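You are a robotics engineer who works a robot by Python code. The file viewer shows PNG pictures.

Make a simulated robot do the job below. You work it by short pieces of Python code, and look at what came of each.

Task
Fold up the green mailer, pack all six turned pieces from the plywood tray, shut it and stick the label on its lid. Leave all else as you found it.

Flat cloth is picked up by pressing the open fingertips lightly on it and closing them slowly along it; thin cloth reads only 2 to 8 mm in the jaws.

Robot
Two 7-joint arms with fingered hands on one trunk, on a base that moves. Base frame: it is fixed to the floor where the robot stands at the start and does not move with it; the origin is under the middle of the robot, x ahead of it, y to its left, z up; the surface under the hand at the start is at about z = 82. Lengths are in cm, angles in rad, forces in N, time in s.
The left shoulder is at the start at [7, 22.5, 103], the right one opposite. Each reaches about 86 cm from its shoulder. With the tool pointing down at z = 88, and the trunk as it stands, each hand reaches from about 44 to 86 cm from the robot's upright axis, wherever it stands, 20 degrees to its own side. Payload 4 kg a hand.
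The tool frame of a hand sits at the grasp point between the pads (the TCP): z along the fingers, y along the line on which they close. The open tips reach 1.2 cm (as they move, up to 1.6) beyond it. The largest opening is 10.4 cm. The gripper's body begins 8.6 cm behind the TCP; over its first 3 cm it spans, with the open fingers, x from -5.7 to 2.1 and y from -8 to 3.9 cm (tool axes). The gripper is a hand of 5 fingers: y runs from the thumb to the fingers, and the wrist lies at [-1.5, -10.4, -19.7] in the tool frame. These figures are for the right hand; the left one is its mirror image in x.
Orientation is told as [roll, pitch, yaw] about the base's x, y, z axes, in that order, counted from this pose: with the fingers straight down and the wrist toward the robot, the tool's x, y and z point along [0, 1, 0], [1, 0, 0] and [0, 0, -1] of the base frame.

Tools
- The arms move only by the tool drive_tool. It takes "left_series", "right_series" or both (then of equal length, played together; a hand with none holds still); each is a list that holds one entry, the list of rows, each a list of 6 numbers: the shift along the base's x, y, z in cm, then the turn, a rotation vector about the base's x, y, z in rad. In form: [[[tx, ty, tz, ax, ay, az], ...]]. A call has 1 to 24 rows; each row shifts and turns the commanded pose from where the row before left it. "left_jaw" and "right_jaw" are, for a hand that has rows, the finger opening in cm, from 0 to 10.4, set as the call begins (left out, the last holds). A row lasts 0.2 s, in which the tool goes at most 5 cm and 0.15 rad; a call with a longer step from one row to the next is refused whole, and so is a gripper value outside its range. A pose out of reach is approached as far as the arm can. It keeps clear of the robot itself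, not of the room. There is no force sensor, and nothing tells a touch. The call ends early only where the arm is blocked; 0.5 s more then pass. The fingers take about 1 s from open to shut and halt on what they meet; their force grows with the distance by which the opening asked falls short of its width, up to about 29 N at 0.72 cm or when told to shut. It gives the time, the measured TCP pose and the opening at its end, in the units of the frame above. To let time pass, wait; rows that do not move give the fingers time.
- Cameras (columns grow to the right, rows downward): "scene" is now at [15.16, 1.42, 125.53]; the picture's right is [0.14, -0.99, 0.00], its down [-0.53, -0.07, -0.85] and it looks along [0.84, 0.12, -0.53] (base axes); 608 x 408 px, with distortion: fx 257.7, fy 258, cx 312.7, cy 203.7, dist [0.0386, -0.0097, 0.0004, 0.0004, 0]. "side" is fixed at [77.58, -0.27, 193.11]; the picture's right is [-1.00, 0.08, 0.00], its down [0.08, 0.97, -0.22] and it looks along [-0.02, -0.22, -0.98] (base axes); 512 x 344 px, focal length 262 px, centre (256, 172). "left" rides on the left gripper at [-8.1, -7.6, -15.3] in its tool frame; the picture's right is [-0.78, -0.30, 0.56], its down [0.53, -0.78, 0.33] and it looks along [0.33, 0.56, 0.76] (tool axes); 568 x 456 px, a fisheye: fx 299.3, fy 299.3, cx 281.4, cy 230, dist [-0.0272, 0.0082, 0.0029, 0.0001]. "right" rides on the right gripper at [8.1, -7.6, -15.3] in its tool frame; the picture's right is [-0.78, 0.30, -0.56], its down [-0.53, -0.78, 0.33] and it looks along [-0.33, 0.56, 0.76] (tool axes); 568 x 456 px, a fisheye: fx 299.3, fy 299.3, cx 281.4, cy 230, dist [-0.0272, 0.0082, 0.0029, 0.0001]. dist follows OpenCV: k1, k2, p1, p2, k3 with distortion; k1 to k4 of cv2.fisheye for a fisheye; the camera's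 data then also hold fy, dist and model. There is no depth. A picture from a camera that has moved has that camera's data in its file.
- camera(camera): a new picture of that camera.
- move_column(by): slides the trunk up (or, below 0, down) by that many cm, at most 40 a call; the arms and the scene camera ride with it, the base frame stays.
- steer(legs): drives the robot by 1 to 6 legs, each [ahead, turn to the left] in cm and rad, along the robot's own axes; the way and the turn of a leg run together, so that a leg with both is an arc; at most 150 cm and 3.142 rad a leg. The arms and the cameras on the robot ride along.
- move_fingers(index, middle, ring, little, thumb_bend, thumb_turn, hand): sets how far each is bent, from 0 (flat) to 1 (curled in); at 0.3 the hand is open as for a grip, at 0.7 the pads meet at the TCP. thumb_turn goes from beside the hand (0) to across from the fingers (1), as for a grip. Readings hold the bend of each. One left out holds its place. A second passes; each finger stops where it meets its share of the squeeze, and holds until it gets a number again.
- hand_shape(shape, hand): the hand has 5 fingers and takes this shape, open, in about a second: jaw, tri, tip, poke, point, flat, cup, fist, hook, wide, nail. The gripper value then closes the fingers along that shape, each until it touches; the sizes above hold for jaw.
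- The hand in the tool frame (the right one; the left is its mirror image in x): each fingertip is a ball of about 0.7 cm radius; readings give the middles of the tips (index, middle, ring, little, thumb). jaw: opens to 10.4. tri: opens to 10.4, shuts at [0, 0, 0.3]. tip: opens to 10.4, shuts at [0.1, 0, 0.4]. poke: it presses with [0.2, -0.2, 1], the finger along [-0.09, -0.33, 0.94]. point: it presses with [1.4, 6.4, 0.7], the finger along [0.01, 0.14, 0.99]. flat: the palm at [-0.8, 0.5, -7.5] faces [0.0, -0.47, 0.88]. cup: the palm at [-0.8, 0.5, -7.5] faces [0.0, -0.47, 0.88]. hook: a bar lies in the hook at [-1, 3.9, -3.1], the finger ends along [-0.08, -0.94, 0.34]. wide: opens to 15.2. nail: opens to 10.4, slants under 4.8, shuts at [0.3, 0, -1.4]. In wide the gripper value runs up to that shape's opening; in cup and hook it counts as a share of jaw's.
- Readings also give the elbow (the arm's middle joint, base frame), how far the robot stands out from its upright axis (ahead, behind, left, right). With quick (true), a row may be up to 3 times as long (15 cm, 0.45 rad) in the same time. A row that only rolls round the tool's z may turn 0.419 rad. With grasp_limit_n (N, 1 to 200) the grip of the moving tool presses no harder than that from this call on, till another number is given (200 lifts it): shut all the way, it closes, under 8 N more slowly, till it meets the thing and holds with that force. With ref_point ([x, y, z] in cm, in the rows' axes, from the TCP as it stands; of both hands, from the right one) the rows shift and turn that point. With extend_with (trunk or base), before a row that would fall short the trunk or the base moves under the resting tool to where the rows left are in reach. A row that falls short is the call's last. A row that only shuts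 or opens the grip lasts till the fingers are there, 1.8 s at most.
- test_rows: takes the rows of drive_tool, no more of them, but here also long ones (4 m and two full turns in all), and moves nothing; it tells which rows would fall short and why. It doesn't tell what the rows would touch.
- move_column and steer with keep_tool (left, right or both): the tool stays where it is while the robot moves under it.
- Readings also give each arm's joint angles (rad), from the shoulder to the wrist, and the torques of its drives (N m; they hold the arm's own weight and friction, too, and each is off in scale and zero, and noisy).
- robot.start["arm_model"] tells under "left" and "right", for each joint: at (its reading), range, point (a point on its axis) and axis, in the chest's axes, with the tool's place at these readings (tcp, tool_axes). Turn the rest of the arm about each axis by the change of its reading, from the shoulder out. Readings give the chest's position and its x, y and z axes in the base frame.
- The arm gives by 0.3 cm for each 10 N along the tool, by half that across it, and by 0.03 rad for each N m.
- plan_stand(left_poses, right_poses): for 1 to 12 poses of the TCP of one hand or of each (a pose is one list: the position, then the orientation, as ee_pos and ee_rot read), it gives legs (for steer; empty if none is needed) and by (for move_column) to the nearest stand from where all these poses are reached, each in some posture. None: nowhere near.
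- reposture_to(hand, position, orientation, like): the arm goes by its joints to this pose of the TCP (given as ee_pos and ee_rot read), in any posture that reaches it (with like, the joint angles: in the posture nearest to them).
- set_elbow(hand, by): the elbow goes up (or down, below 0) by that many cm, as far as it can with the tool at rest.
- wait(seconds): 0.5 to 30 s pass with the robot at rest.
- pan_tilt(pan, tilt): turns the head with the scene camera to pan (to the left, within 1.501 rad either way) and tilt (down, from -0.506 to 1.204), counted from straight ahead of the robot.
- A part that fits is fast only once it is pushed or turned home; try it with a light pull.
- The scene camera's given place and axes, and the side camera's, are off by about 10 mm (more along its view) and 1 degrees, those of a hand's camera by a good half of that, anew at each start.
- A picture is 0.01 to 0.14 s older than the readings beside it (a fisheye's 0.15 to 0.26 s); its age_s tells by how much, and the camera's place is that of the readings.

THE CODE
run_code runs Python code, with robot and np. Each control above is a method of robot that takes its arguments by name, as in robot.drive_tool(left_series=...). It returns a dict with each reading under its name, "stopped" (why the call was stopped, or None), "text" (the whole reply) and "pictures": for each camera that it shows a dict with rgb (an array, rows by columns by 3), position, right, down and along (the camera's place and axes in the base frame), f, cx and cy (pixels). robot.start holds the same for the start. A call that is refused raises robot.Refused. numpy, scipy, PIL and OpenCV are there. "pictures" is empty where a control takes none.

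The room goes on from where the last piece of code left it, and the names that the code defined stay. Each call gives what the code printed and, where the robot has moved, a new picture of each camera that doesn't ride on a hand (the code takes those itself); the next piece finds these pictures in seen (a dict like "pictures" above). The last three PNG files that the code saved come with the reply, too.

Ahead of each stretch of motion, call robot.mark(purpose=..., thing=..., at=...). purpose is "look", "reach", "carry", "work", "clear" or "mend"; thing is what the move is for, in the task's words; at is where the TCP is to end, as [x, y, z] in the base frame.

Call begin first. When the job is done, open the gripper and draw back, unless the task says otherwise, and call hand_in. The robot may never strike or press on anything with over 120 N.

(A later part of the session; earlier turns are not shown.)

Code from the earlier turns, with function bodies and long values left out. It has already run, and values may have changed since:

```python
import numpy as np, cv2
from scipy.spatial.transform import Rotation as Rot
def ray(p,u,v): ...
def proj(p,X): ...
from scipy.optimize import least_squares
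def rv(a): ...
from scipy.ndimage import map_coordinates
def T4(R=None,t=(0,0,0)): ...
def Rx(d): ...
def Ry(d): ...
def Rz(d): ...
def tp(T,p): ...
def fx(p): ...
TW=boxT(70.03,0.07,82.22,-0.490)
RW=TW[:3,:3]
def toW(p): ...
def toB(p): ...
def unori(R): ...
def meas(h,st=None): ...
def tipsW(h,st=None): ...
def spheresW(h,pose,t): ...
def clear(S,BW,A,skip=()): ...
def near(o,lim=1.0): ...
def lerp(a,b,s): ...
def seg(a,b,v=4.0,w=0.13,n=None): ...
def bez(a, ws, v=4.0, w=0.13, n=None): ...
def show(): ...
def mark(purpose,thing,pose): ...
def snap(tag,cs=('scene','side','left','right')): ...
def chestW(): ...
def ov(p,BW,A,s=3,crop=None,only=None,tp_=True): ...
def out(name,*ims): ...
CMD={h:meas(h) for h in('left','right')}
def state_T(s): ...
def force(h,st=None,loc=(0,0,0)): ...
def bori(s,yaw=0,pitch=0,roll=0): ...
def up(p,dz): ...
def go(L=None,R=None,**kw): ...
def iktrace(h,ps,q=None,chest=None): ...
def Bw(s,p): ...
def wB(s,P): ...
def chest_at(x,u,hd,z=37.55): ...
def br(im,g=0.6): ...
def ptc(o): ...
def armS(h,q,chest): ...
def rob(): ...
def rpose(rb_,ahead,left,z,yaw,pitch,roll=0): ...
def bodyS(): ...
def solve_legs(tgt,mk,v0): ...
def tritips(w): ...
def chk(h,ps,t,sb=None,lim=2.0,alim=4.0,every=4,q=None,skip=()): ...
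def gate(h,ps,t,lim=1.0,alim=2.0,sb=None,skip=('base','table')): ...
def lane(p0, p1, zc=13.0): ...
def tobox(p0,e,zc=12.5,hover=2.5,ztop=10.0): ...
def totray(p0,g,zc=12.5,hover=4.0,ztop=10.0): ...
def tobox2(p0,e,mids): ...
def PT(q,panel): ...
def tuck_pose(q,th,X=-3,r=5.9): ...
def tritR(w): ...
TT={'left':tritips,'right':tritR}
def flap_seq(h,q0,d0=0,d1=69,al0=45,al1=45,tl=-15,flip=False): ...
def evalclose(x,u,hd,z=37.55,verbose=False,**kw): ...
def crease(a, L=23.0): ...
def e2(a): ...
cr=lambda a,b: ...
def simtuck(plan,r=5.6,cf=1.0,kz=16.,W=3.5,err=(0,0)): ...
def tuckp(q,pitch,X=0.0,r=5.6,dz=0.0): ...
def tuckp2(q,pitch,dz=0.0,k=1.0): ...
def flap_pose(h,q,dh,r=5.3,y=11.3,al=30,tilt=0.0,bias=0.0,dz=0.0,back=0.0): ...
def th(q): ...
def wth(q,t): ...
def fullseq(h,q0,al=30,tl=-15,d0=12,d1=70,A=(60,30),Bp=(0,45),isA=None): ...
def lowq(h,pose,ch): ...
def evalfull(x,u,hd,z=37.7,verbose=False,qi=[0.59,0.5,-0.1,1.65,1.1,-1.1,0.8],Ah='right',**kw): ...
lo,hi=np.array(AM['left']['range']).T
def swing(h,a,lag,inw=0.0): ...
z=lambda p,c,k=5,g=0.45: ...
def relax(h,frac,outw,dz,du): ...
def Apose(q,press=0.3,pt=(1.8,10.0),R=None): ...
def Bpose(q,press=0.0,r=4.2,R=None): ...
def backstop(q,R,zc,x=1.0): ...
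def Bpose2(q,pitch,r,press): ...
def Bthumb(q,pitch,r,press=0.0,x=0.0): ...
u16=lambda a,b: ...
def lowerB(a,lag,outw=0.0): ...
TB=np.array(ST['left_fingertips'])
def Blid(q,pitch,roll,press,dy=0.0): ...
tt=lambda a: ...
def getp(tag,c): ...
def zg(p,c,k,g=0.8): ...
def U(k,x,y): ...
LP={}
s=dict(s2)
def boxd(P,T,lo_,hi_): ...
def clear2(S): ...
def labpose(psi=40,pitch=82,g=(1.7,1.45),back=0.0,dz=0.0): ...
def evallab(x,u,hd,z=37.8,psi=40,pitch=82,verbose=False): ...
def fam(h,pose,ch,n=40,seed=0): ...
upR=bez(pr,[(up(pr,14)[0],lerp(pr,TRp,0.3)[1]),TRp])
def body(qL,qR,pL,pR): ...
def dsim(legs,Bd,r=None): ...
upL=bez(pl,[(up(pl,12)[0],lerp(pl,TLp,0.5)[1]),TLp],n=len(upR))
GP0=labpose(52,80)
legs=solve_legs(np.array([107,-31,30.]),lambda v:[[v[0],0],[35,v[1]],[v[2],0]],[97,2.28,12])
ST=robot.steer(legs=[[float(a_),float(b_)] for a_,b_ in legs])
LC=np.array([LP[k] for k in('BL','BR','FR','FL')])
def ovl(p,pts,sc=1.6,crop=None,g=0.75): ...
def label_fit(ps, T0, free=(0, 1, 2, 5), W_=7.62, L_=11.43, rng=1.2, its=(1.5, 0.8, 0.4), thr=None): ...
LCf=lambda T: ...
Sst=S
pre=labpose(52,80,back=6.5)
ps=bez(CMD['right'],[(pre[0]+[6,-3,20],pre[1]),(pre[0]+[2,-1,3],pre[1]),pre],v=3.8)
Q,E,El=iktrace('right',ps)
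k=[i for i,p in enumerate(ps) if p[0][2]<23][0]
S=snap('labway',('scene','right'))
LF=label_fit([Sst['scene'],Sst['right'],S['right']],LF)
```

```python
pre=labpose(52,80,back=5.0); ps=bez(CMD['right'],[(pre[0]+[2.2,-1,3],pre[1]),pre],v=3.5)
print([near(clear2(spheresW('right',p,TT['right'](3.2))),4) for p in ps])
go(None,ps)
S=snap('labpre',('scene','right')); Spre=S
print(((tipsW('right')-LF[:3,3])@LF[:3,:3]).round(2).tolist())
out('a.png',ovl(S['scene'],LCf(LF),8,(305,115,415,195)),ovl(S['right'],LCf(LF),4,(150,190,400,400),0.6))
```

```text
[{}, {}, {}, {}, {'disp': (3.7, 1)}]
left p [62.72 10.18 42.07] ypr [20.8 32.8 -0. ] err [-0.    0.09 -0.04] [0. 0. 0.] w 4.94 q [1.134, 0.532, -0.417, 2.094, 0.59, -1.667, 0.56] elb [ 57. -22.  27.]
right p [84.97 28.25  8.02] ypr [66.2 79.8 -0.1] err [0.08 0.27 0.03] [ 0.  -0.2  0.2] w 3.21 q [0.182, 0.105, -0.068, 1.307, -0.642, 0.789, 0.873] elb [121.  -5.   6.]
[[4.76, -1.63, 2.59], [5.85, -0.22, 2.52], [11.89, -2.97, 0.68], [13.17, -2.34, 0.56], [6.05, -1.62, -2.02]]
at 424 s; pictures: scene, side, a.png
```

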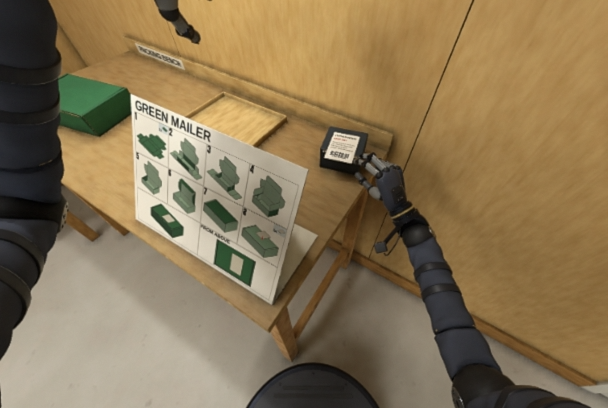

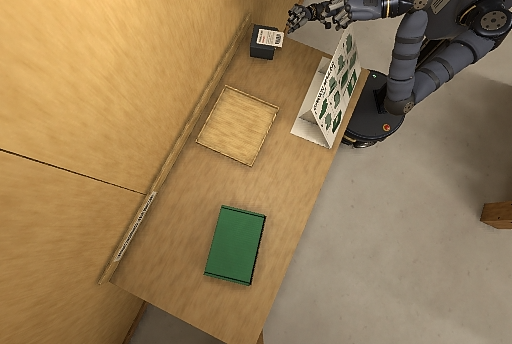

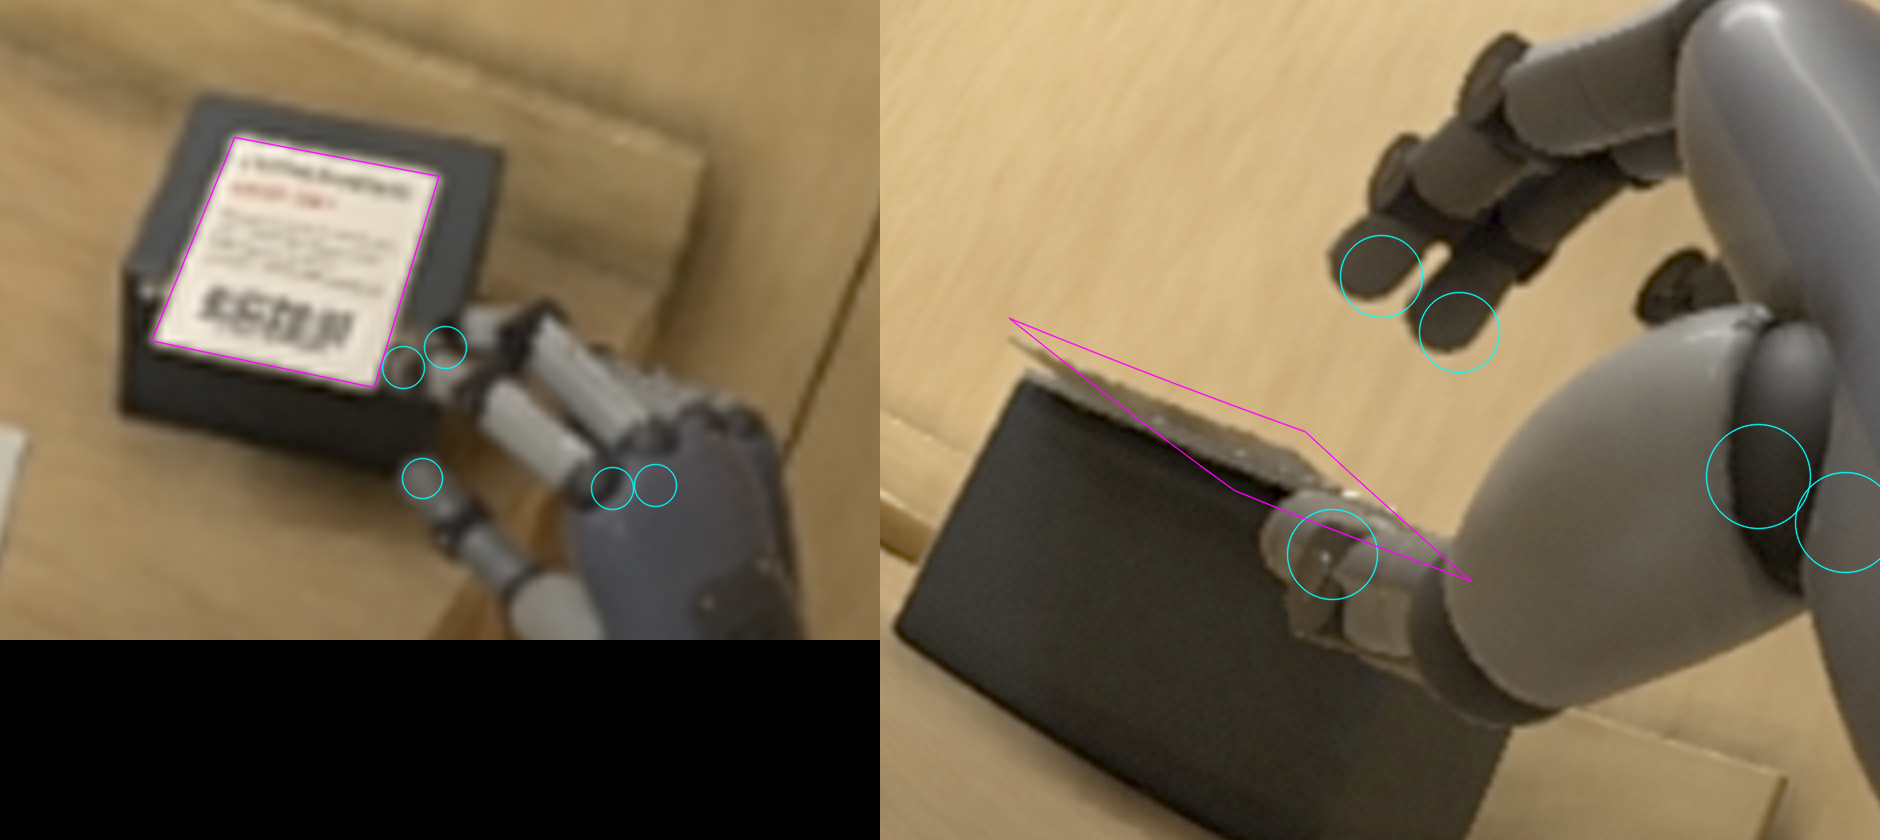

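```python
S=snap('labpre2',('right',)); p2=S['right']
out('a.png',zg(p2,(170,255,290,335),8,0.9),ovl(p2,LCf(LF),8,(170,255,290,335),0.9))
for pp in(Spre['right'],p2):
    pc=fx(pp)
    for nm,uv,pt in(('FL',(181.6,274.6),(-3.81,0,0)),('FR',(254.6,303.3),(3.81,0,0))):
        d_=ray(pc,*uv); X=toB(tp(LF,pt)); o_=pc['position']; Y=o_+d_*((X-o_)@d_); print(nm,((toW(Y)-LF[:3,3])@LF[:3,:3]).round(2))
```

```text
FL [-3.7   0.19 -0.42]
FR [ 3.86  0.1  -0.41]
FL [-3.7   0.19 -0.42]
FR [ 3.86  0.1  -0.41]
at 424 s; pictures: a.png
```

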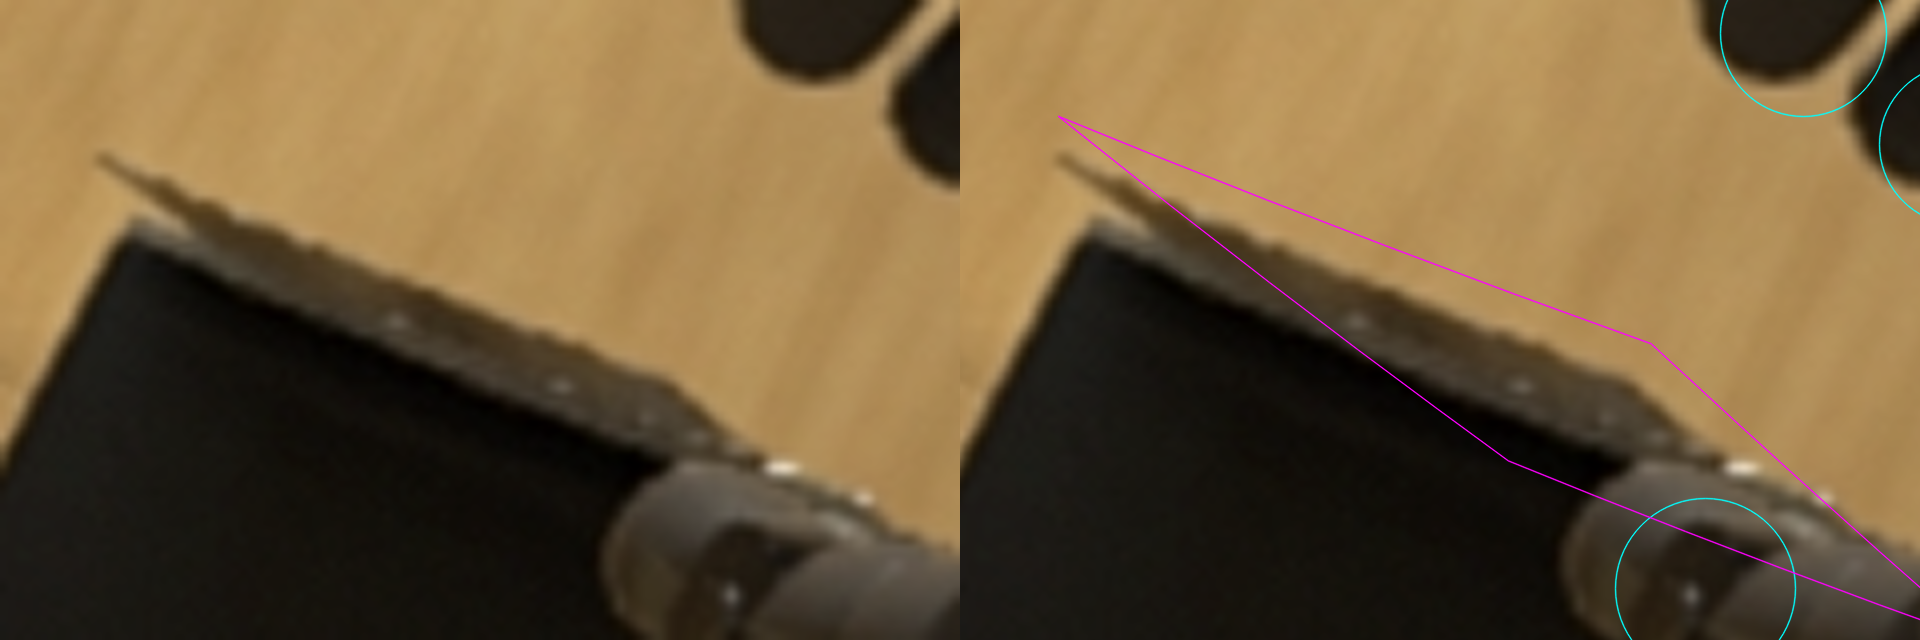

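```python
GPl=labpose(52,80,g=(1.7,1.5),dz=-0.35); GPl=(GPl[0]-[0.05,0.2,0],GPl[1])
mark('reach','label',GPl)
go(None,seg(CMD['right'],GPl,v=1.8),quiet=True)
print(((tipsW('right')-LF[:3,3])@LF[:3,:3]).round(2)[[0,1,4]].tolist()); F0=force('right')
go(None,[GPl],rj=0,grasp_limit_n=8); print(F0,force('right'),np.array(ST['right_fingertips']).round(2)[[0,1,4]].tolist())
print(((tipsW('right')-LF[:3,3])@LF[:3,:3]).round(2)[[0,1,4]].tolist())
S=snap('labpinch',('scene','right','side'))
out('a.png',ovl(S['scene'],LCf(LF),8,(305,115,415,195)),ovl(S['right'],LCf(LF),4,(150,190,400,400),0.6))
```

```text
[[0.62, 1.19, 2.31], [1.71, 2.6, 2.24], [1.91, 1.2, -2.3]]
left p [62.72 10.18 42.06] ypr [20.8 32.8 -0. ] err [-0.01  0.1  -0.05] [0. 0. 0.] w 4.94 q [1.134, 0.532, -0.417, 2.094, 0.59, -1.667, 0.56] elb [ 57. -22.  27.]
right p [80.39 29.94  7.59] ypr [66.  79.8 -0.2] err [ 0.13  0.07 -0.05] [ 0.  -0.3  0. ] w 0.0 q [0.316, 0.038, -0.086, 1.119, -0.646, 0.813, 0.803] elb [117.  -2.   7.]
[ 1.7  0.1 -0.5] [ 2.8 -0.5 -0.5] [[0.91, 0.39, 0.49], [-0.85, 0.47, 0.51], [-0.05, -0.87, 0.34]]
[[0.91, 0.86, 0.24], [1.96, 2.27, 0.32], [1.79, 1.39, -0.97]]
at 427 s; pictures: scene, side, a.png
```

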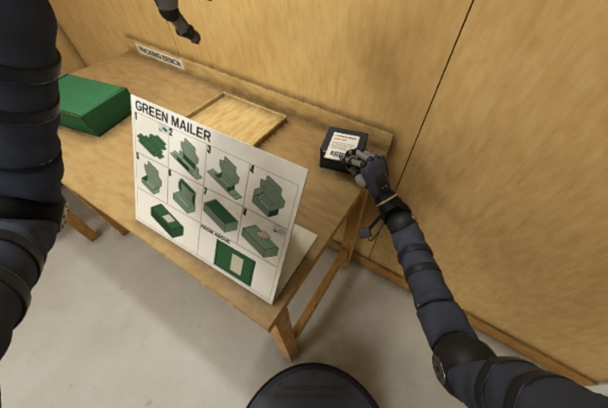

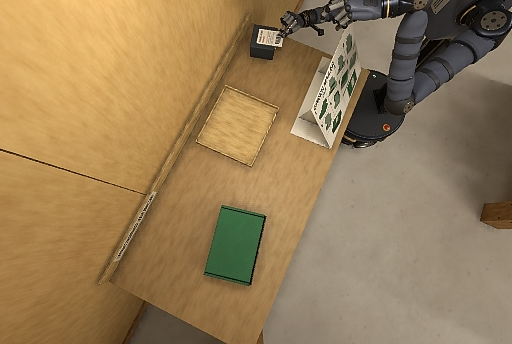

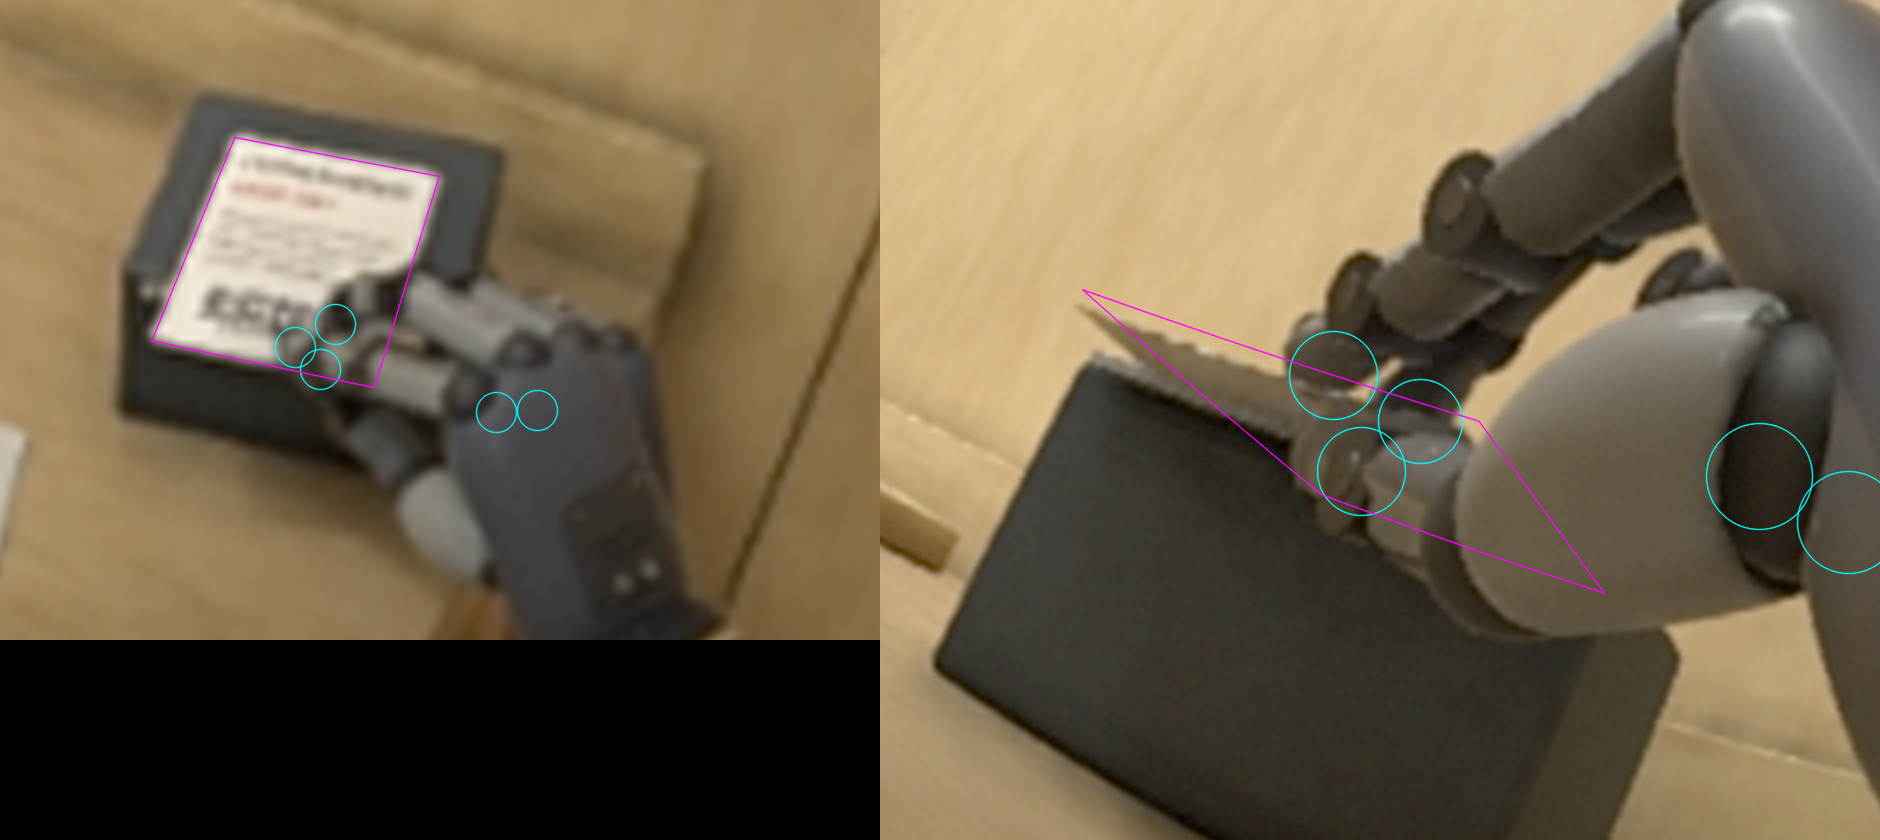

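```python
ly=LF[:3,1]; pk=[(GPl[0]-ly*a_+[0,0,b_],GPl[1]) for a_,b_ in((0.5,0.25),(1.2,0.6),(2.2,1.2))]
mark('carry','label',pk[-1])
go(None,pk); print(force('right'),np.array(ST['right_fingertips']).round(2)[[0,1,4]].tolist())
S=snap('labpull',('scene','right','side'))
out('a.png',ovl(S['scene'],LCf(LF),8,(305,115,415,195)),ovl(S['right'],LCf(LF),4,(150,190,400,400),0.6))
```

```text
left p [62.64 10.33 41.99] ypr [20.7 32.8 -0.1] err [-0.09  0.25 -0.12] [ 0. -0. -0.] w 4.94 q [1.134, 0.532, -0.417, 2.094, 0.59, -1.667, 0.56] elb [ 57. -22.  27.]
right p [80.9  27.9   8.74] ypr [66.2 79.6 -0.1] err [ 0.11  0.17 -0.1 ] [-0.  -0.4  0.2] w 0.0 q [0.237, 0.047, -0.11, 1.265, -0.656, 0.742, 0.834] elb [119.  -5.   6.]
[ 2.  -0.  -0.8] [[0.84, 0.27, 0.35], [-0.83, 0.2, 0.41], [0.02, -0.77, 0.23]]
at 428 s; pictures: scene, side, a.png
```

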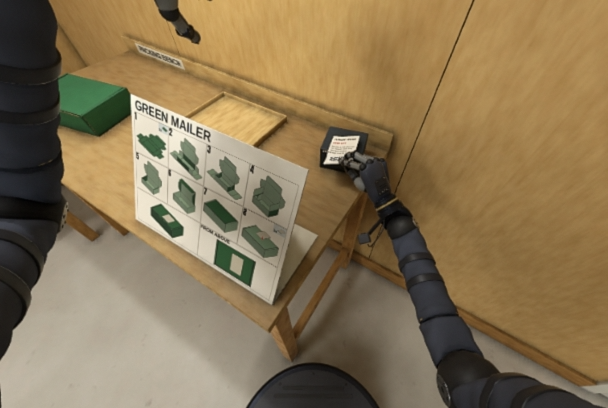

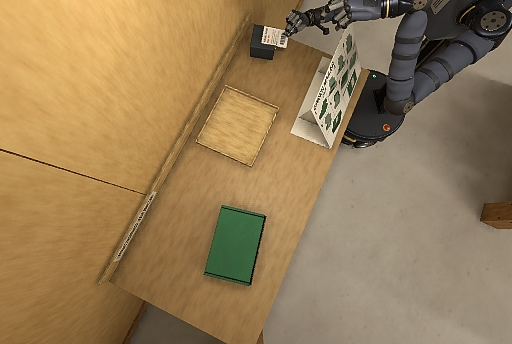

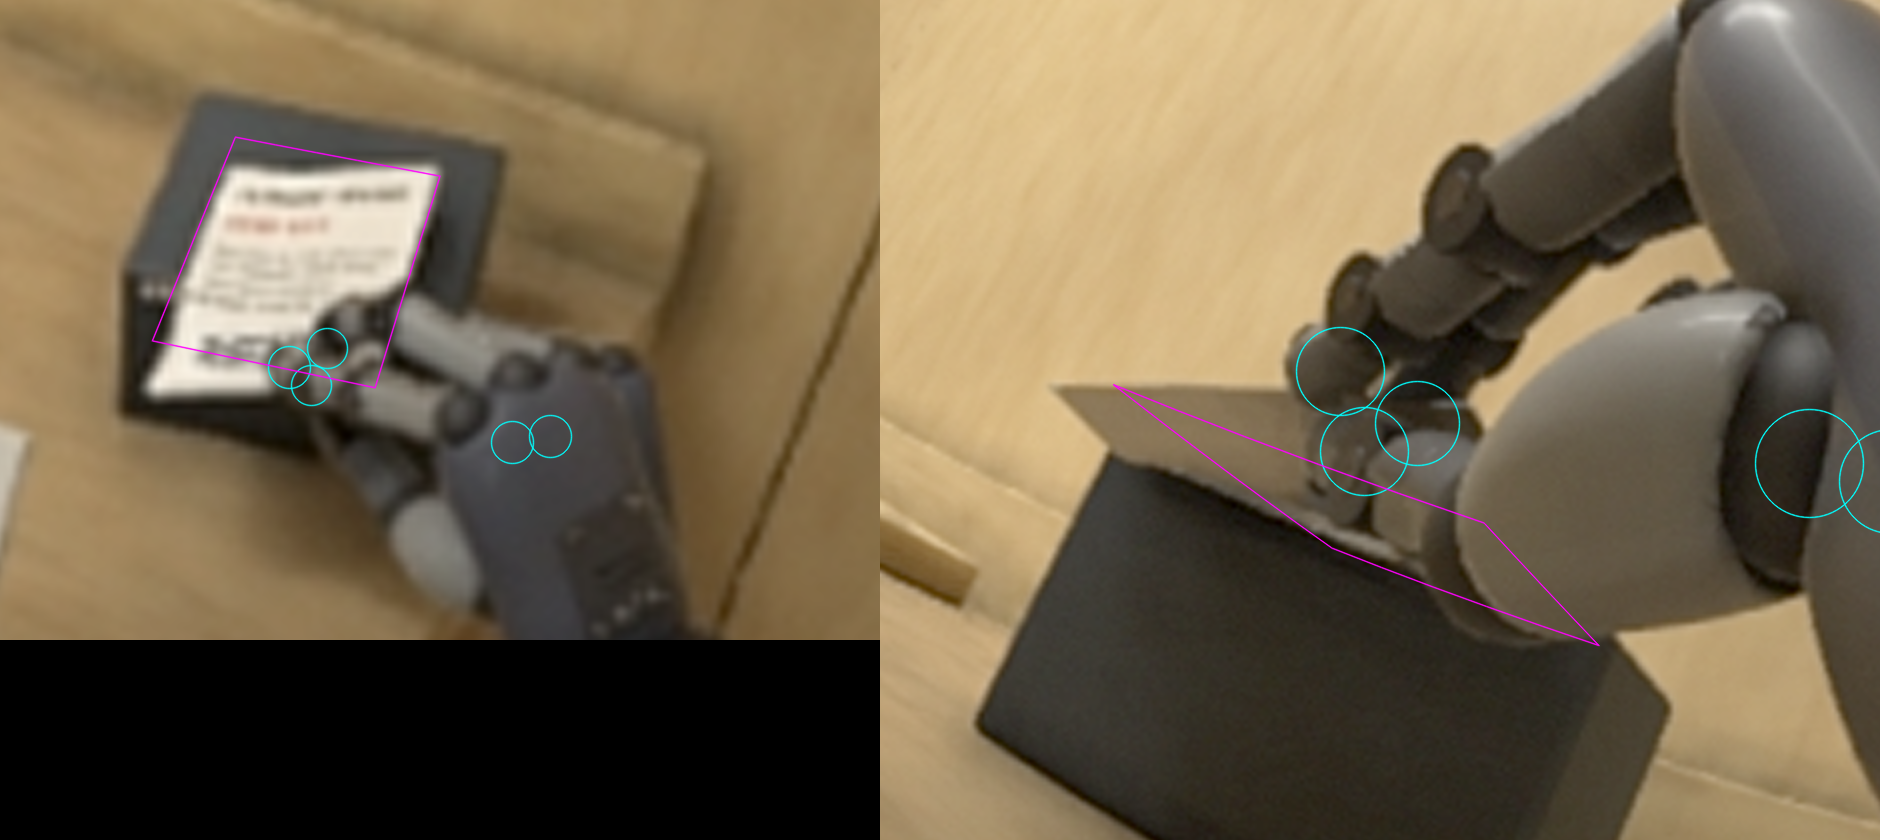

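```python
r1=rob(); TRr=(57,-22,42,46,62); TRp=rpose(r1,*TRr); pr=CMD['right']
ps=bez(pr,[up(pr,9),(pr[0]+[5,-2,20],lerp(pr,TRp,0.5)[1]),TRp],v=3.8); Q,E,El=iktrace('right',ps)
for p,qq,e_,el in list(zip(ps,Q,E,El))[::2]: print(p[0].round(1),qq.round(2),e_.round(1),el.round(0),near(clear2(np.vstack([spheresW('right',p,TT['right'](0.1)),armS('right',qq,chestW())])),5))
k=[i for i,p in enumerate(ps) if p[0][2]>19][0]
mark('carry','label',TRp)
go(None,ps[:k+1]); rest=ps[k+1:]; print(np.array(ST['right_fingertips']).round(2)[[0,1,4]].tolist())
S=snap('labup',('scene','right','side','left'))
out('a.png',zg(S['scene'],(300,70,440,190),7),zg(S['right'],(130,190,400,420),3.6,0.6))
out('b.png',zg(S['side'],(240,0,330,70),10))
```

```text
[81.1 27.6 12.6] [ 0.22  0.09 -0.15  1.41 -0.68  0.62  0.93] 0.0 [120.  -4.   6.] {}
[83.  27.3 19.9] [ 0.25  0.31 -0.28  1.68 -0.72  0.36  1.21] 0.0 [126.  -0.   8.] {}
[86.1 27.1 26.7] [ 0.39  0.65 -0.44  1.89 -0.69  0.12  1.51] 0.0 [133.   7.  14.] {}
[90.  27.5 33.1] [ 0.6   0.99 -0.59  1.99 -0.55  0.04  1.72] 0.0 [140.  11.  23.] {}
[94.5 28.4 39.1] [ 0.89  1.24 -0.75  1.99 -0.43  0.13  1.9 ] 0.0 [144.  11.  31.] {}
left p [62.71 10.22 42.1 ] ypr [20.8 32.8 -0. ] err [-0.02  0.14 -0.01] [0. 0. 0.] w 4.94 q [1.134, 0.532, -0.415, 2.094, 0.59, -1.667, 0.56] elb [ 57. -22.  27.]
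right p [83.05 27.44 19.91] ypr [68.  76.4 -0.2] err [0.08 0.18 0.06] [-0.1 -0.2 -0. ] w 0.0 q [0.258, 0.323, -0.288, 1.686, -0.693, 0.342, 1.187] elb [126.   0.   8.]
[[0.84, 0.27, 0.35], [-0.83, 0.2, 0.41], [0.02, -0.77, 0.23]]
at 429 s; pictures: scene, side, a.png, b.png
```

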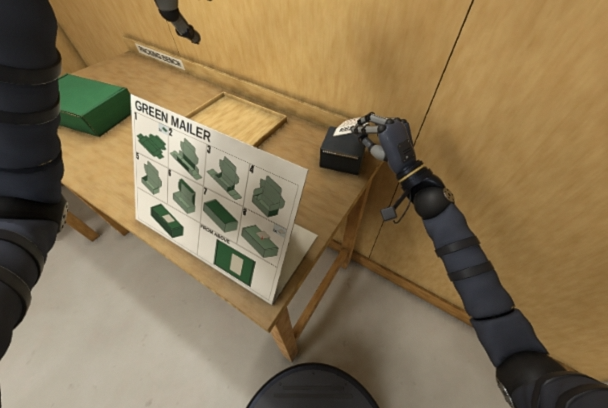

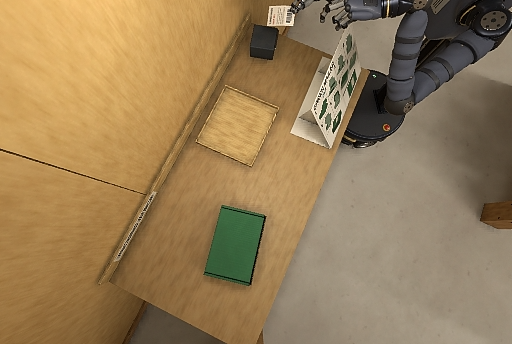

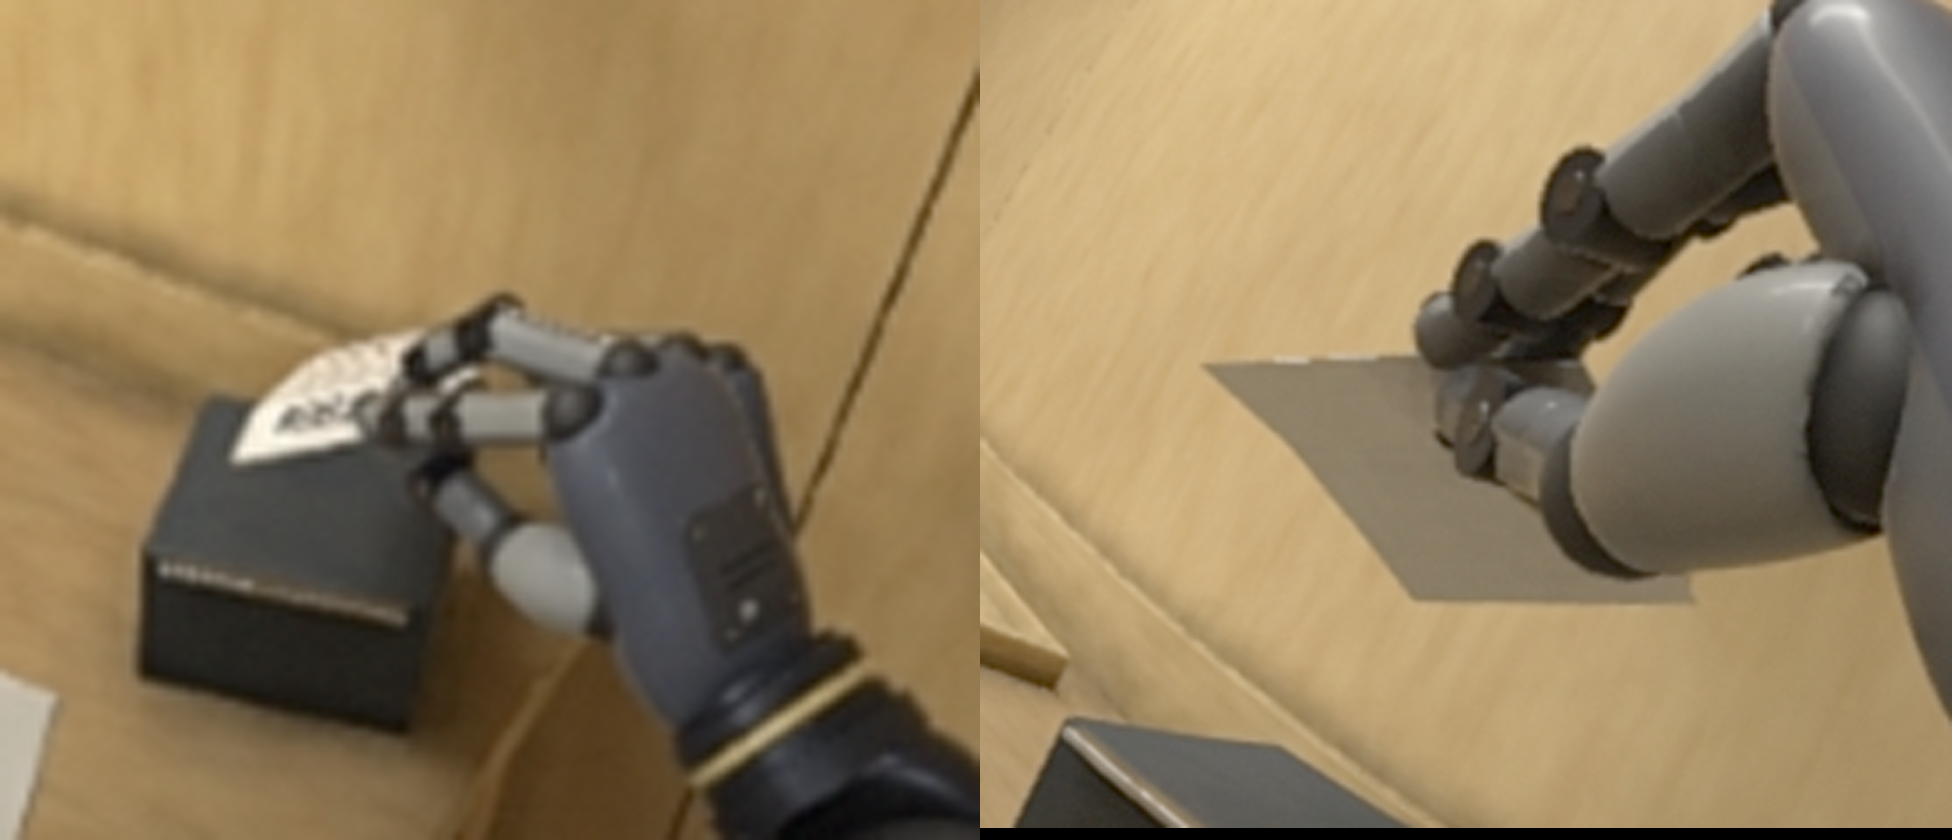

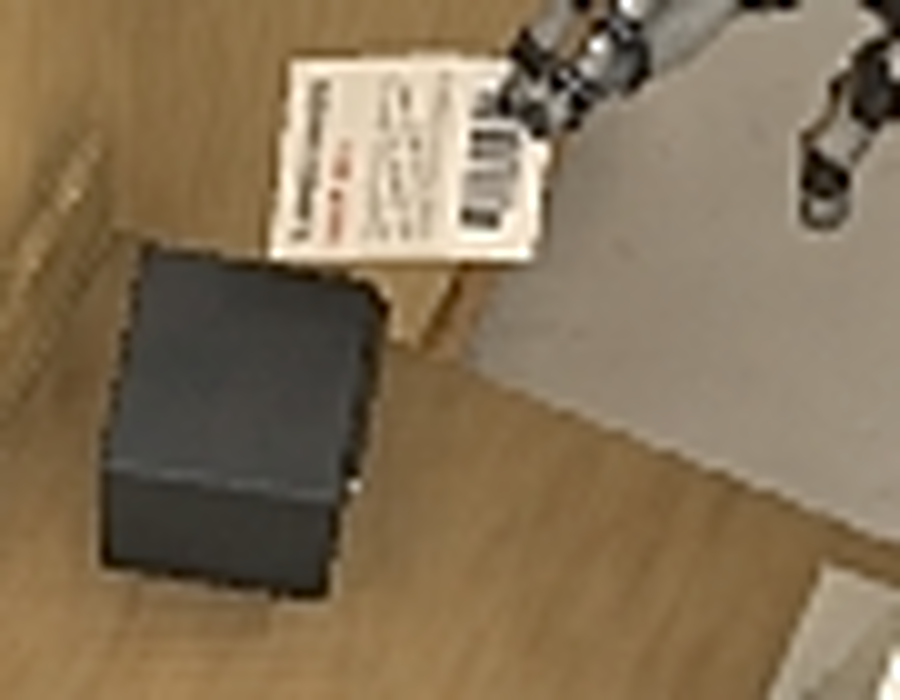

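```python
def labpts(v,Th):
    T=Th@T4(rv(np.radians(v[3:6])),v[:3]); L_=[];R_=[]
    for k in range(5):
        L_.append(tp(T,[-3.81,0,0])); R_.append(tp(T,[3.81,0,0]))
        if k<4: T=T@T4(Rx(-v[6+k]) if k<3 else None,(0,11.43/4,0))
    return np.array(L_),np.array(R_)
def handT(st=None): p,R=meas('right',st); return T4(R,p)
pg,Rg=GPl; Tlh0=np.linalg.inv(T4(Rg,pg))@LF@T4(None,(0,0.1,-0.35))
cR=lambda x,y:(S['right'],130+(x-980+.5)/3.6-.5,190+(y+.5)/3.6-.5); cS=lambda x,y:(S['scene'],300+(x+.5)/7-.5,70+(y+.5)/7-.5); cD=lambda x,y:(S['side'],240+(x+.5)/10-.5,(y+.5)/10-.5)
ob=[('L',0,cR(1203,365),1),('L',1,cR(1287,443),2),('L',4,cR(1415,600),1),('R',4,cR(1697,603),1),('R',0,cR(1578,360),1.5),('L',0,cS(231,464),1),('L',1,cS(250,410),1.5),('R',4,cD(290,60),1),('L',4,cD(268,260),1),('L',0,cD(535,260),1)]
Th=handT()@Tlh0
def res(v):
    L_,R_=labpts(v,Th); r=[]
    for sd_,k,(p,u_,v_),sg in ob:
        X=toB((L_ if sd_=='L' else R_)[k])
        if p['name']=='side': X=X+RW@np.array([v[9],v[10],0])
        r+=list((proj(fx(p),X)-[u_,v_])/sg)
    T=Th@T4(rv(np.radians(v[3:6])),v[:3]); g=(tp(handT(),[0,-0.27,0.3])-T[:3,3])@T[:3,:3]
    return np.r_[r,g[2]/0.15,(v[7]-0.5*v[6])/6,(v[8]-0.15*v[6])/4,(v[9]+0.65)/0.4,v[10]/0.4]
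so=least_squares(res,np.r_[np.zeros(6),15,8,2,-0.6,0]); vL=so.x; print(vL.round(2),np.sqrt(np.mean(so.fun**2)).round(2))
L_,R_=labpts(vL,Th); print(L_.round(1),R_.round(1)); T=Th@T4(rv(np.radians(vL[3:6])),vL[:3]); print('first strip ypr',Rot.from_matrix(T[:3,:3]).as_euler('ZXY',degrees=True).round(1),'grip',((tp(handT(),[0,-0.27,0.3])-T[:3,3])@T[:3,:3]).round(2))
Tlh=np.linalg.inv(handT())@T
out('a.png',ovl(S['scene'],np.vstack([L_,R_[::-1]]),7,(300,70,440,190)),ovl(S['right'],np.vstack([L_,R_[::-1]]),3.6,(130,190,400,420),0.6))
```

```text
[ -0.36   0.45  -0.65  -7.83 -19.44  -2.2    4.1    2.24   0.68  -0.15  -0.4 ] 0.89
[[77.9 25.3 17.4]
 [77.3 28.  16.9]
 [76.8 30.8 16.3]
 [76.3 33.5 15.6]
 [75.9 36.2 14.8]] [[84.6 27.2 20.3]
 [84.1 29.9 19.8]
 [83.6 32.7 19.2]
 [83.1 35.4 18.5]
 [82.7 38.1 17.7]]
first strip ypr [ 12.   -9.1 -22.8] grip [2.02 0.83 0.11]
at 429 s; pictures: a.png
```

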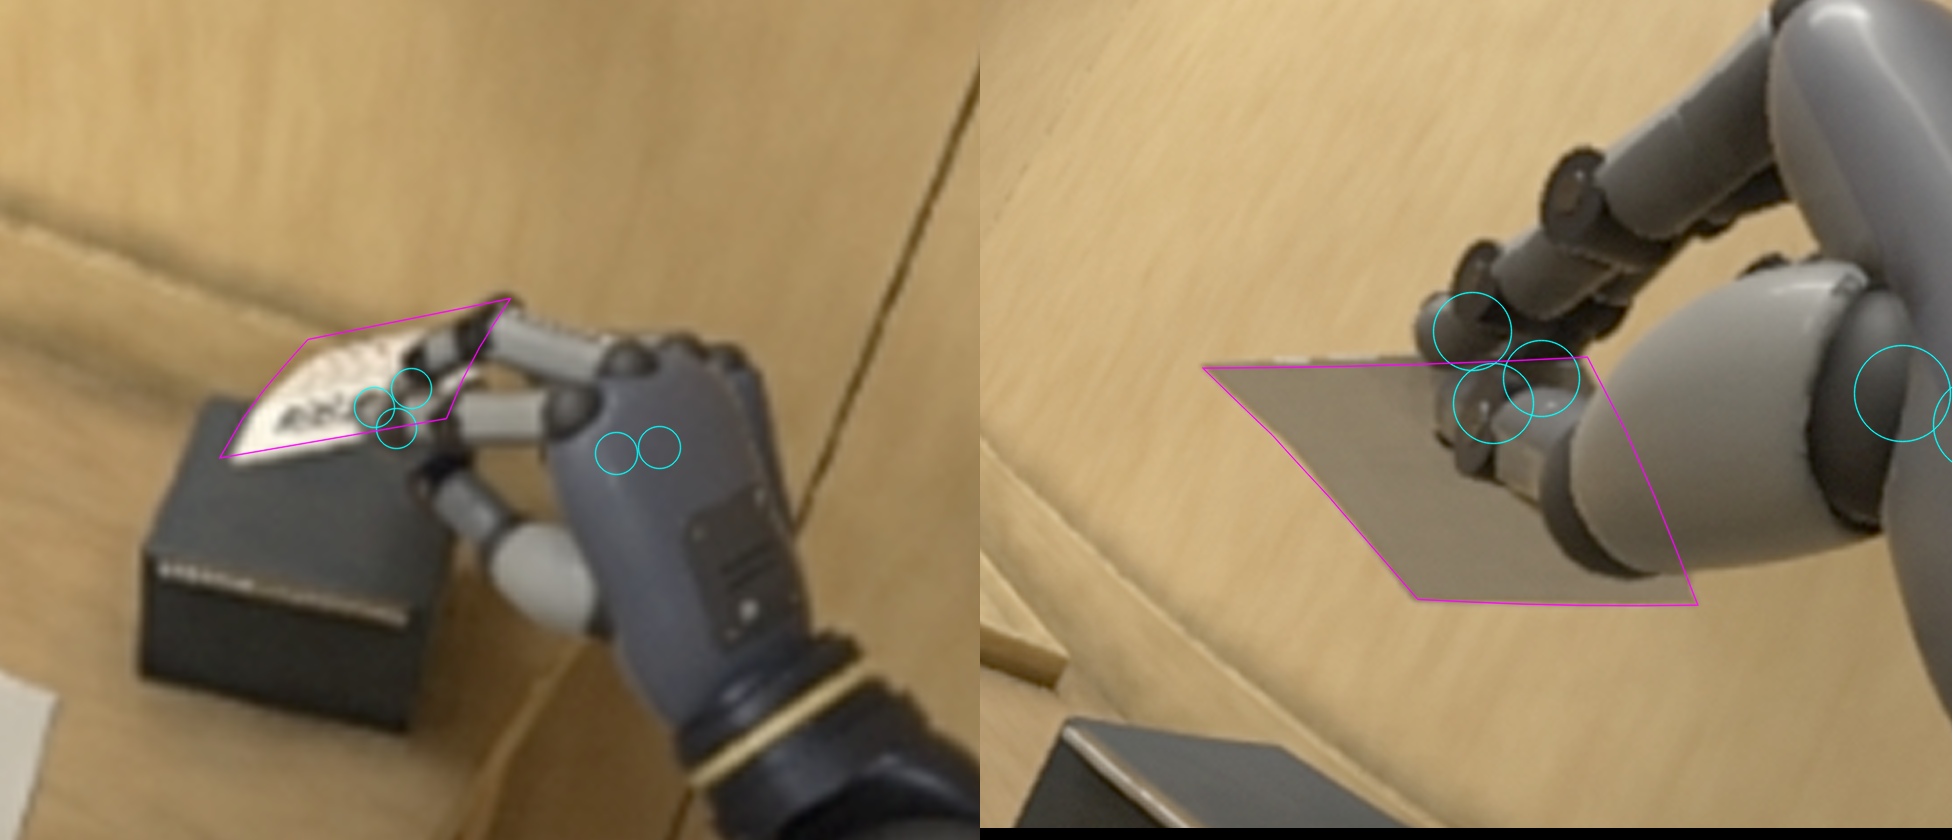

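```python
def laypose(q,tilt,gz,gy,Tlh_=None,x=2.0):
    Tl_=Tlh if Tlh_ is None else Tlh_; T=state_T(q)@T4(Rx(-tilt),(x,gy,gz)); H=T@np.linalg.inv(Tl_); return (H[:3,3],H[:3,:3])
for tilt in(25,33,40):
    gz=7.9+11.43*np.sin(np.radians(tilt+5)); p=laypose(s,tilt,gz,-3.8); p2=laypose(s,tilt,11.5,-5.2)
    print(tilt,wB(s,p[0]).round(1),unori(p[1]).round(0),near(clear2(spheresW('right',p2,TT['right'](0.1))),6))
TRp=(rpose(r1,*TRr)[0],Rz(r1[2]-20)@laypose(s,28,14,-4)[1]); print(unori(TRp[1]).round(0))
up2=bez(CMD['right'],[(CMD['right'][0]+[3,-1,12],lerp(CMD['right'],TRp,0.5)[1]),TRp],v=3.8); Q,E,El=iktrace('right',up2); qR=Q[-1]; print(len(up2),qR.round(2),El[-1].round(0),E.max().round(1),np.minimum(Q-lo,hi-Q).min().round(2))
Bd=body(np.array(ST['left_joint angles']),qR,CMD['left'],TRp)
for tg in[(-3,-50,15.),(6,-48,22.),(12,-46,28.)]:
    legs=solve_legs(np.array(tg),lambda v:[[-11.3,0],[-35,v[0]],[v[1],0],[0,v[2]]],[-2.27,-90,2.0]); dsim(legs,Bd)
    ch=chest_at(tg[0],tg[1]-0.2,tg[2],37.8); dh=tg[2]-r1[2]; T0=(rpose(tg,*TRr)[0],Rz(dh)@TRp[1]); pa=laypose(s,33,15.5,-3.8); ps=bez(T0,[up(pa,12),pa])+seg(pa,laypose(s,33,11.5,-5.2))
    pp=(Bw(s,(2,3,9)),bori(s,45,25)); ps+=bez(ps[-1],[up(pp,8),pp]); Q,E,El=iktrace('right',ps,qR,ch); w={}
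    for p,qq in zip(ps,Q):
        for k,v in clear2(armS('right',qq,ch)).items():
            if v[0]<8 and(k not in w or v[0]<w[k][0]): w[k]=(round(v[0],1),v[1])
    print('   ',E.max().round(1),np.minimum(Q-lo,hi-Q).min().round(2),Q[9].round(2),El[9].round(0),Q[-1].round(2),w)
```

```text
25 [ 4.3 -3.1 13.6] [62. 85. 25.] {'table': (-1.2, 21), 'box': (-0.3, 20)}
33 [ 4.3 -3.1 14.8] [59. 79. 32.] {'box': (0.1, 20), 'table': (0.9, 21)}
40 [ 4.3 -3.1 15.8] [55. 73. 37.] {'box': (0.6, 20), 'table': (2.7, 21)}
[71. 83. 28.]
8 [ 0.38  0.94 -0.19  2.13 -0.2  -0.18  1.81] [141.   8.  20.] 0.0 0.38
[[-11.3, 0.0], [-35.0, -2.25], [-101.33, 0.0], [0.0, 1.97]] -> -3.0 -50.0 15.0 {'table': (17.0, 30, 3), 'wall': (17.7, 20, 0), 'box': (14.1, 30, 3), 'card': (7.9, 30, 1), 'foot': (7.6, 0, 0)}
    0.0 0.4 [-0.01  0.25 -0.15  1.67 -0.51  0.47  1.42] [ 24. -34.   6.] [ 1.59  0.73 -2.08  1.63 -0.03 -0.17  1.68] {'table': (1.2, 31), 'box': (7.1, 31)}
[[-11.3, 0.0], [-35.0, -2.28], [-92.44, 0.0], [0.0, 2.13]] -> 6.0 -48.0 22.0 {'table': (15.3, 30, 3), 'wall': (17.7, 20, 0), 'tray': (24.3, 30, 3), 'box': (14.1, 30, 3), 'card': (6.2, 30, 3), 'foot': (7.6, 0, 0)}
    0.0 0.37 [-0.07  0.05 -0.1   1.73 -0.67  0.41  1.38] [ 26. -33.   5.] [ 1.37  0.75 -1.77  1.7   0.32 -0.41  1.21] {'card': (4.5, 30), 'table': (1.0, 31), 'box': (7.1, 31)}
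[[-11.3, 0.0], [-35.0, -2.31], [-86.6, 0.0], [0.0, 2.26]] -> 12.0 -46.0 28.0 {'table': (15.2, 30, 3), 'wall': (17.7, 20, 0), 'tray': (22.8, 30, 3), 'box': (14.1, 30, 3), 'card': (1.7, 30, 3), 'foot': (7.6, 0, 0)}
    0.0 0.3 [-0.12 -0.11 -0.03  1.76 -0.8   0.42  1.35] [ 26. -33.   5.] [ 1.15  0.76 -1.48  1.75  0.34 -0.6   1.06] {'card': (-0.5, 30), 'table': (1.0, 31), 'box': (7.1, 31)}
at 429 s; pictures: none, as the robot has not moved
```

```python
def laypose(q,tilt,gz,gy,roll=-8,Tlh_=None,x=2.0):
    Tl_=Tlh if Tlh_ is None else Tlh_; T=state_T(q)@T4(Ry(roll)@Rx(-tilt),(x,gy,gz)); H=T@np.linalg.inv(Tl_); return (H[:3,3],H[:3,:3])
def clr3(Sx,q): 
    c=clear2(Sx); c.pop('box'); c.update({k:v for k,v in clear(Sx,state_T(q),q).items() if k in('l','f','oR','sR')}); return c
for tilt,roll in((33,-8),(38,-8),(38,-14),(44,-8),(30,-20)):
    p2=laypose(s,tilt,11.0,-5.2,roll); print(tilt,roll,unori(p2[1]).round(0),wB(s,p2[0]).round(1),near(clr3(spheresW('right',p2,TT['right'](1.6)),s),6))
TRp=(rpose(r1,*TRr)[0],Rz(r1[2]-15)@laypose(s,30,14,-4,-14)[1]); print(unori(TRp[1]).round(0))
up2=bez(CMD['right'],[(CMD['right'][0]+[3,-1,12],lerp(CMD['right'],TRp,0.5)[1]),TRp],v=3.8); Q,E,El=iktrace('right',up2); qR=Q[-1]; print(len(up2),qR.round(2),El[-1].round(0),E.max().round(1),np.minimum(Q-lo,hi-Q).min().round(2))
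Bd=body(np.array(ST['left_joint angles']),qR,CMD['left'],TRp)
for tg in[(-3,-50,15.),(-4,-47,12.),(0,-50,15.)]:
    legs=solve_legs(np.array(tg),lambda v:[[-11.3,0],[-35,v[0]],[v[1],0],[0,v[2]]],[-2.27,-90,2.0]); dsim(legs,Bd)
    ch=chest_at(tg[0],tg[1]-0.2,tg[2],37.8); dh=tg[2]-r1[2]; T0=(rpose(tg,*TRr)[0],Rz(dh)@TRp[1]); pa=laypose(s,38,16,-3.5,-11); ps=bez(T0,[up(pa,12),pa])+seg(pa,laypose(s,38,11.0,-5.2,-11))
    pp=(Bw(s,(2,3,9)),bori(s,45,35)); ps+=bez(ps[-1],[up(pp,8),pp]); Q,E,El=iktrace('right',ps,qR,ch); w={}
    for p,qq in zip(ps,Q):
        for k,v in clear2(armS('right',qq,ch)).items():
            if v[0]<9 and(k not in w or v[0]<w[k][0]): w[k]=(round(v[0],1),v[1])
    print('   ',E.max().round(1),np.minimum(Q-lo,hi-Q).min().round(2),Q[9].round(2),El[9].round(0),Q[-1].round(2),w)
```

```text
33 -8 [56. 72. 26.] [ 4.3 -4.5 11.2] {'f': (0.2, 14), 'l': (0.9, 14), 'sR': (1.6, 20), 'oR': (1.6, 20), 'table': (2.8, 21)}
38 -8 [53. 68. 29.] [ 4.3 -4.5 11.2] {'f': (0.5, 14), 'l': (1.2, 14), 'sR': (2.0, 20), 'oR': (2.0, 20), 'table': (4.1, 21)}
38 -14 [51. 64. 25.] [ 4.3 -4.5 11.4] {'f': (1.1, 14), 'l': (1.6, 14), 'oR': (3.1, 20), 'sR': (3.1, 20), 'table': (5.9, 21)}
44 -8 [49. 63. 33.] [ 4.3 -4.5 11.1] {'f': (0.9, 14), 'l': (1.4, 14), 'sR': (2.4, 3), 'oR': (2.4, 20), 'table': (5.7, 21)}
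30 -20 [54. 66. 15.] [ 4.2 -4.5 11.7] {'f': (1.2, 14), 'l': (1.7, 14), 'sR': (3.4, 14), 'oR': (3.5, 20), 'table': (5.8, 21)}
[71. 70. 20.]
8 [ 0.68  1.25 -0.52  2.08 -0.12 -0.07  1.9 ] [145.  10.  30.] 0.0 0.43
[[-11.3, 0.0], [-35.0, -2.25], [-101.33, 0.0], [0.0, 1.97]] -> -3.0 -50.0 15.0 {'table': (22.5, 30, 3), 'wall': (17.1, 20, 0), 'box': (14.1, 30, 3), 'card': (7.9, 30, 1), 'foot': (7.6, 0, 0)}
    0.0 0.41 [ 0.14  0.59 -0.43  1.82 -0.64  0.09  1.65] [ 33. -28.  11.] [ 1.21  0.83 -1.65  1.64 -0.28 -0.15  1.62] {'table': (4.8, 31), 'box': (7.5, 31)}
[[-11.3, 0.0], [-35.0, -2.27], [-102.53, 0.0], [0.0, 1.95]] -> -4.0 -47.0 12.0 {'table': (22.5, 30, 3), 'wall': (17.1, 20, 0), 'box': (14.1, 30, 3), 'card': (7.7, 30, 1), 'foot': (7.6, 0, 0)}
    0.0 0.37 [-0.02  0.45 -0.33  1.86 -0.65  0.2   1.58] [ 30. -32.   8.] [ 1.21  0.82 -1.66  1.72 -0.25 -0.19  1.57] {'table': (4.8, 31), 'box': (7.5, 31)}
[[-11.3, 0.0], [-35.0, -2.25], [-98.32, 0.0], [0.0, 1.98]] -> -0.0 -50.0 15.0 {'table': (22.5, 30, 3), 'wall': (17.1, 20, 0), 'box': (14.1, 30, 3), 'card': (7.8, 30, 1), 'foot': (7.6, 0, 0)}
    0.0 0.41 [ 0.06  0.39 -0.34  1.79 -0.7   0.16  1.59] [ 30. -31.   7.] [ 1.23  0.75 -1.66  1.61 -0.22 -0.19  1.58] {'table': (4.6, 31), 'box': (7.5, 31)}
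at 429 s; pictures: none, as the robot has not moved
```

```python
Sup=S
go(None,up2); print(np.array(ST['right_fingertips']).round(2)[[0,1,4]].tolist())
S=snap('labcarry',('right','left'))
out('a.png',zg(Sup['right'],(150,230,350,390),4.6,0.6),zg(S['right'],(150,230,350,390),4.6,0.6))
out('b.png',cv2.resize(br(S['left']['rgb']),None,fx=2,fy=2))
```

```text
left p [62.51 10.15 42.1 ] ypr [20.7 32.8 -0.1] err [-0.22  0.07 -0.01] [ 0. -0. -0.] w 4.94 q [1.134, 0.532, -0.417, 2.094, 0.59, -1.667, 0.56] elb [ 57. -22.  27.]
right p [96.86 29.23 41.96] ypr [71.1 70.3 19.7] err [ 0.04  0.21 -0.04] [ 0.1  0.3 -0. ] w 0.0 q [0.656, 1.248, -0.489, 2.075, -0.044, -0.061, 1.819] elb [145.  10.  30.]
[[0.95, 0.23, 0.42], [-0.83, 0.2, 0.41], [0.02, -0.77, 0.23]]
at 431 s; pictures: scene, side, a.png, b.png
```

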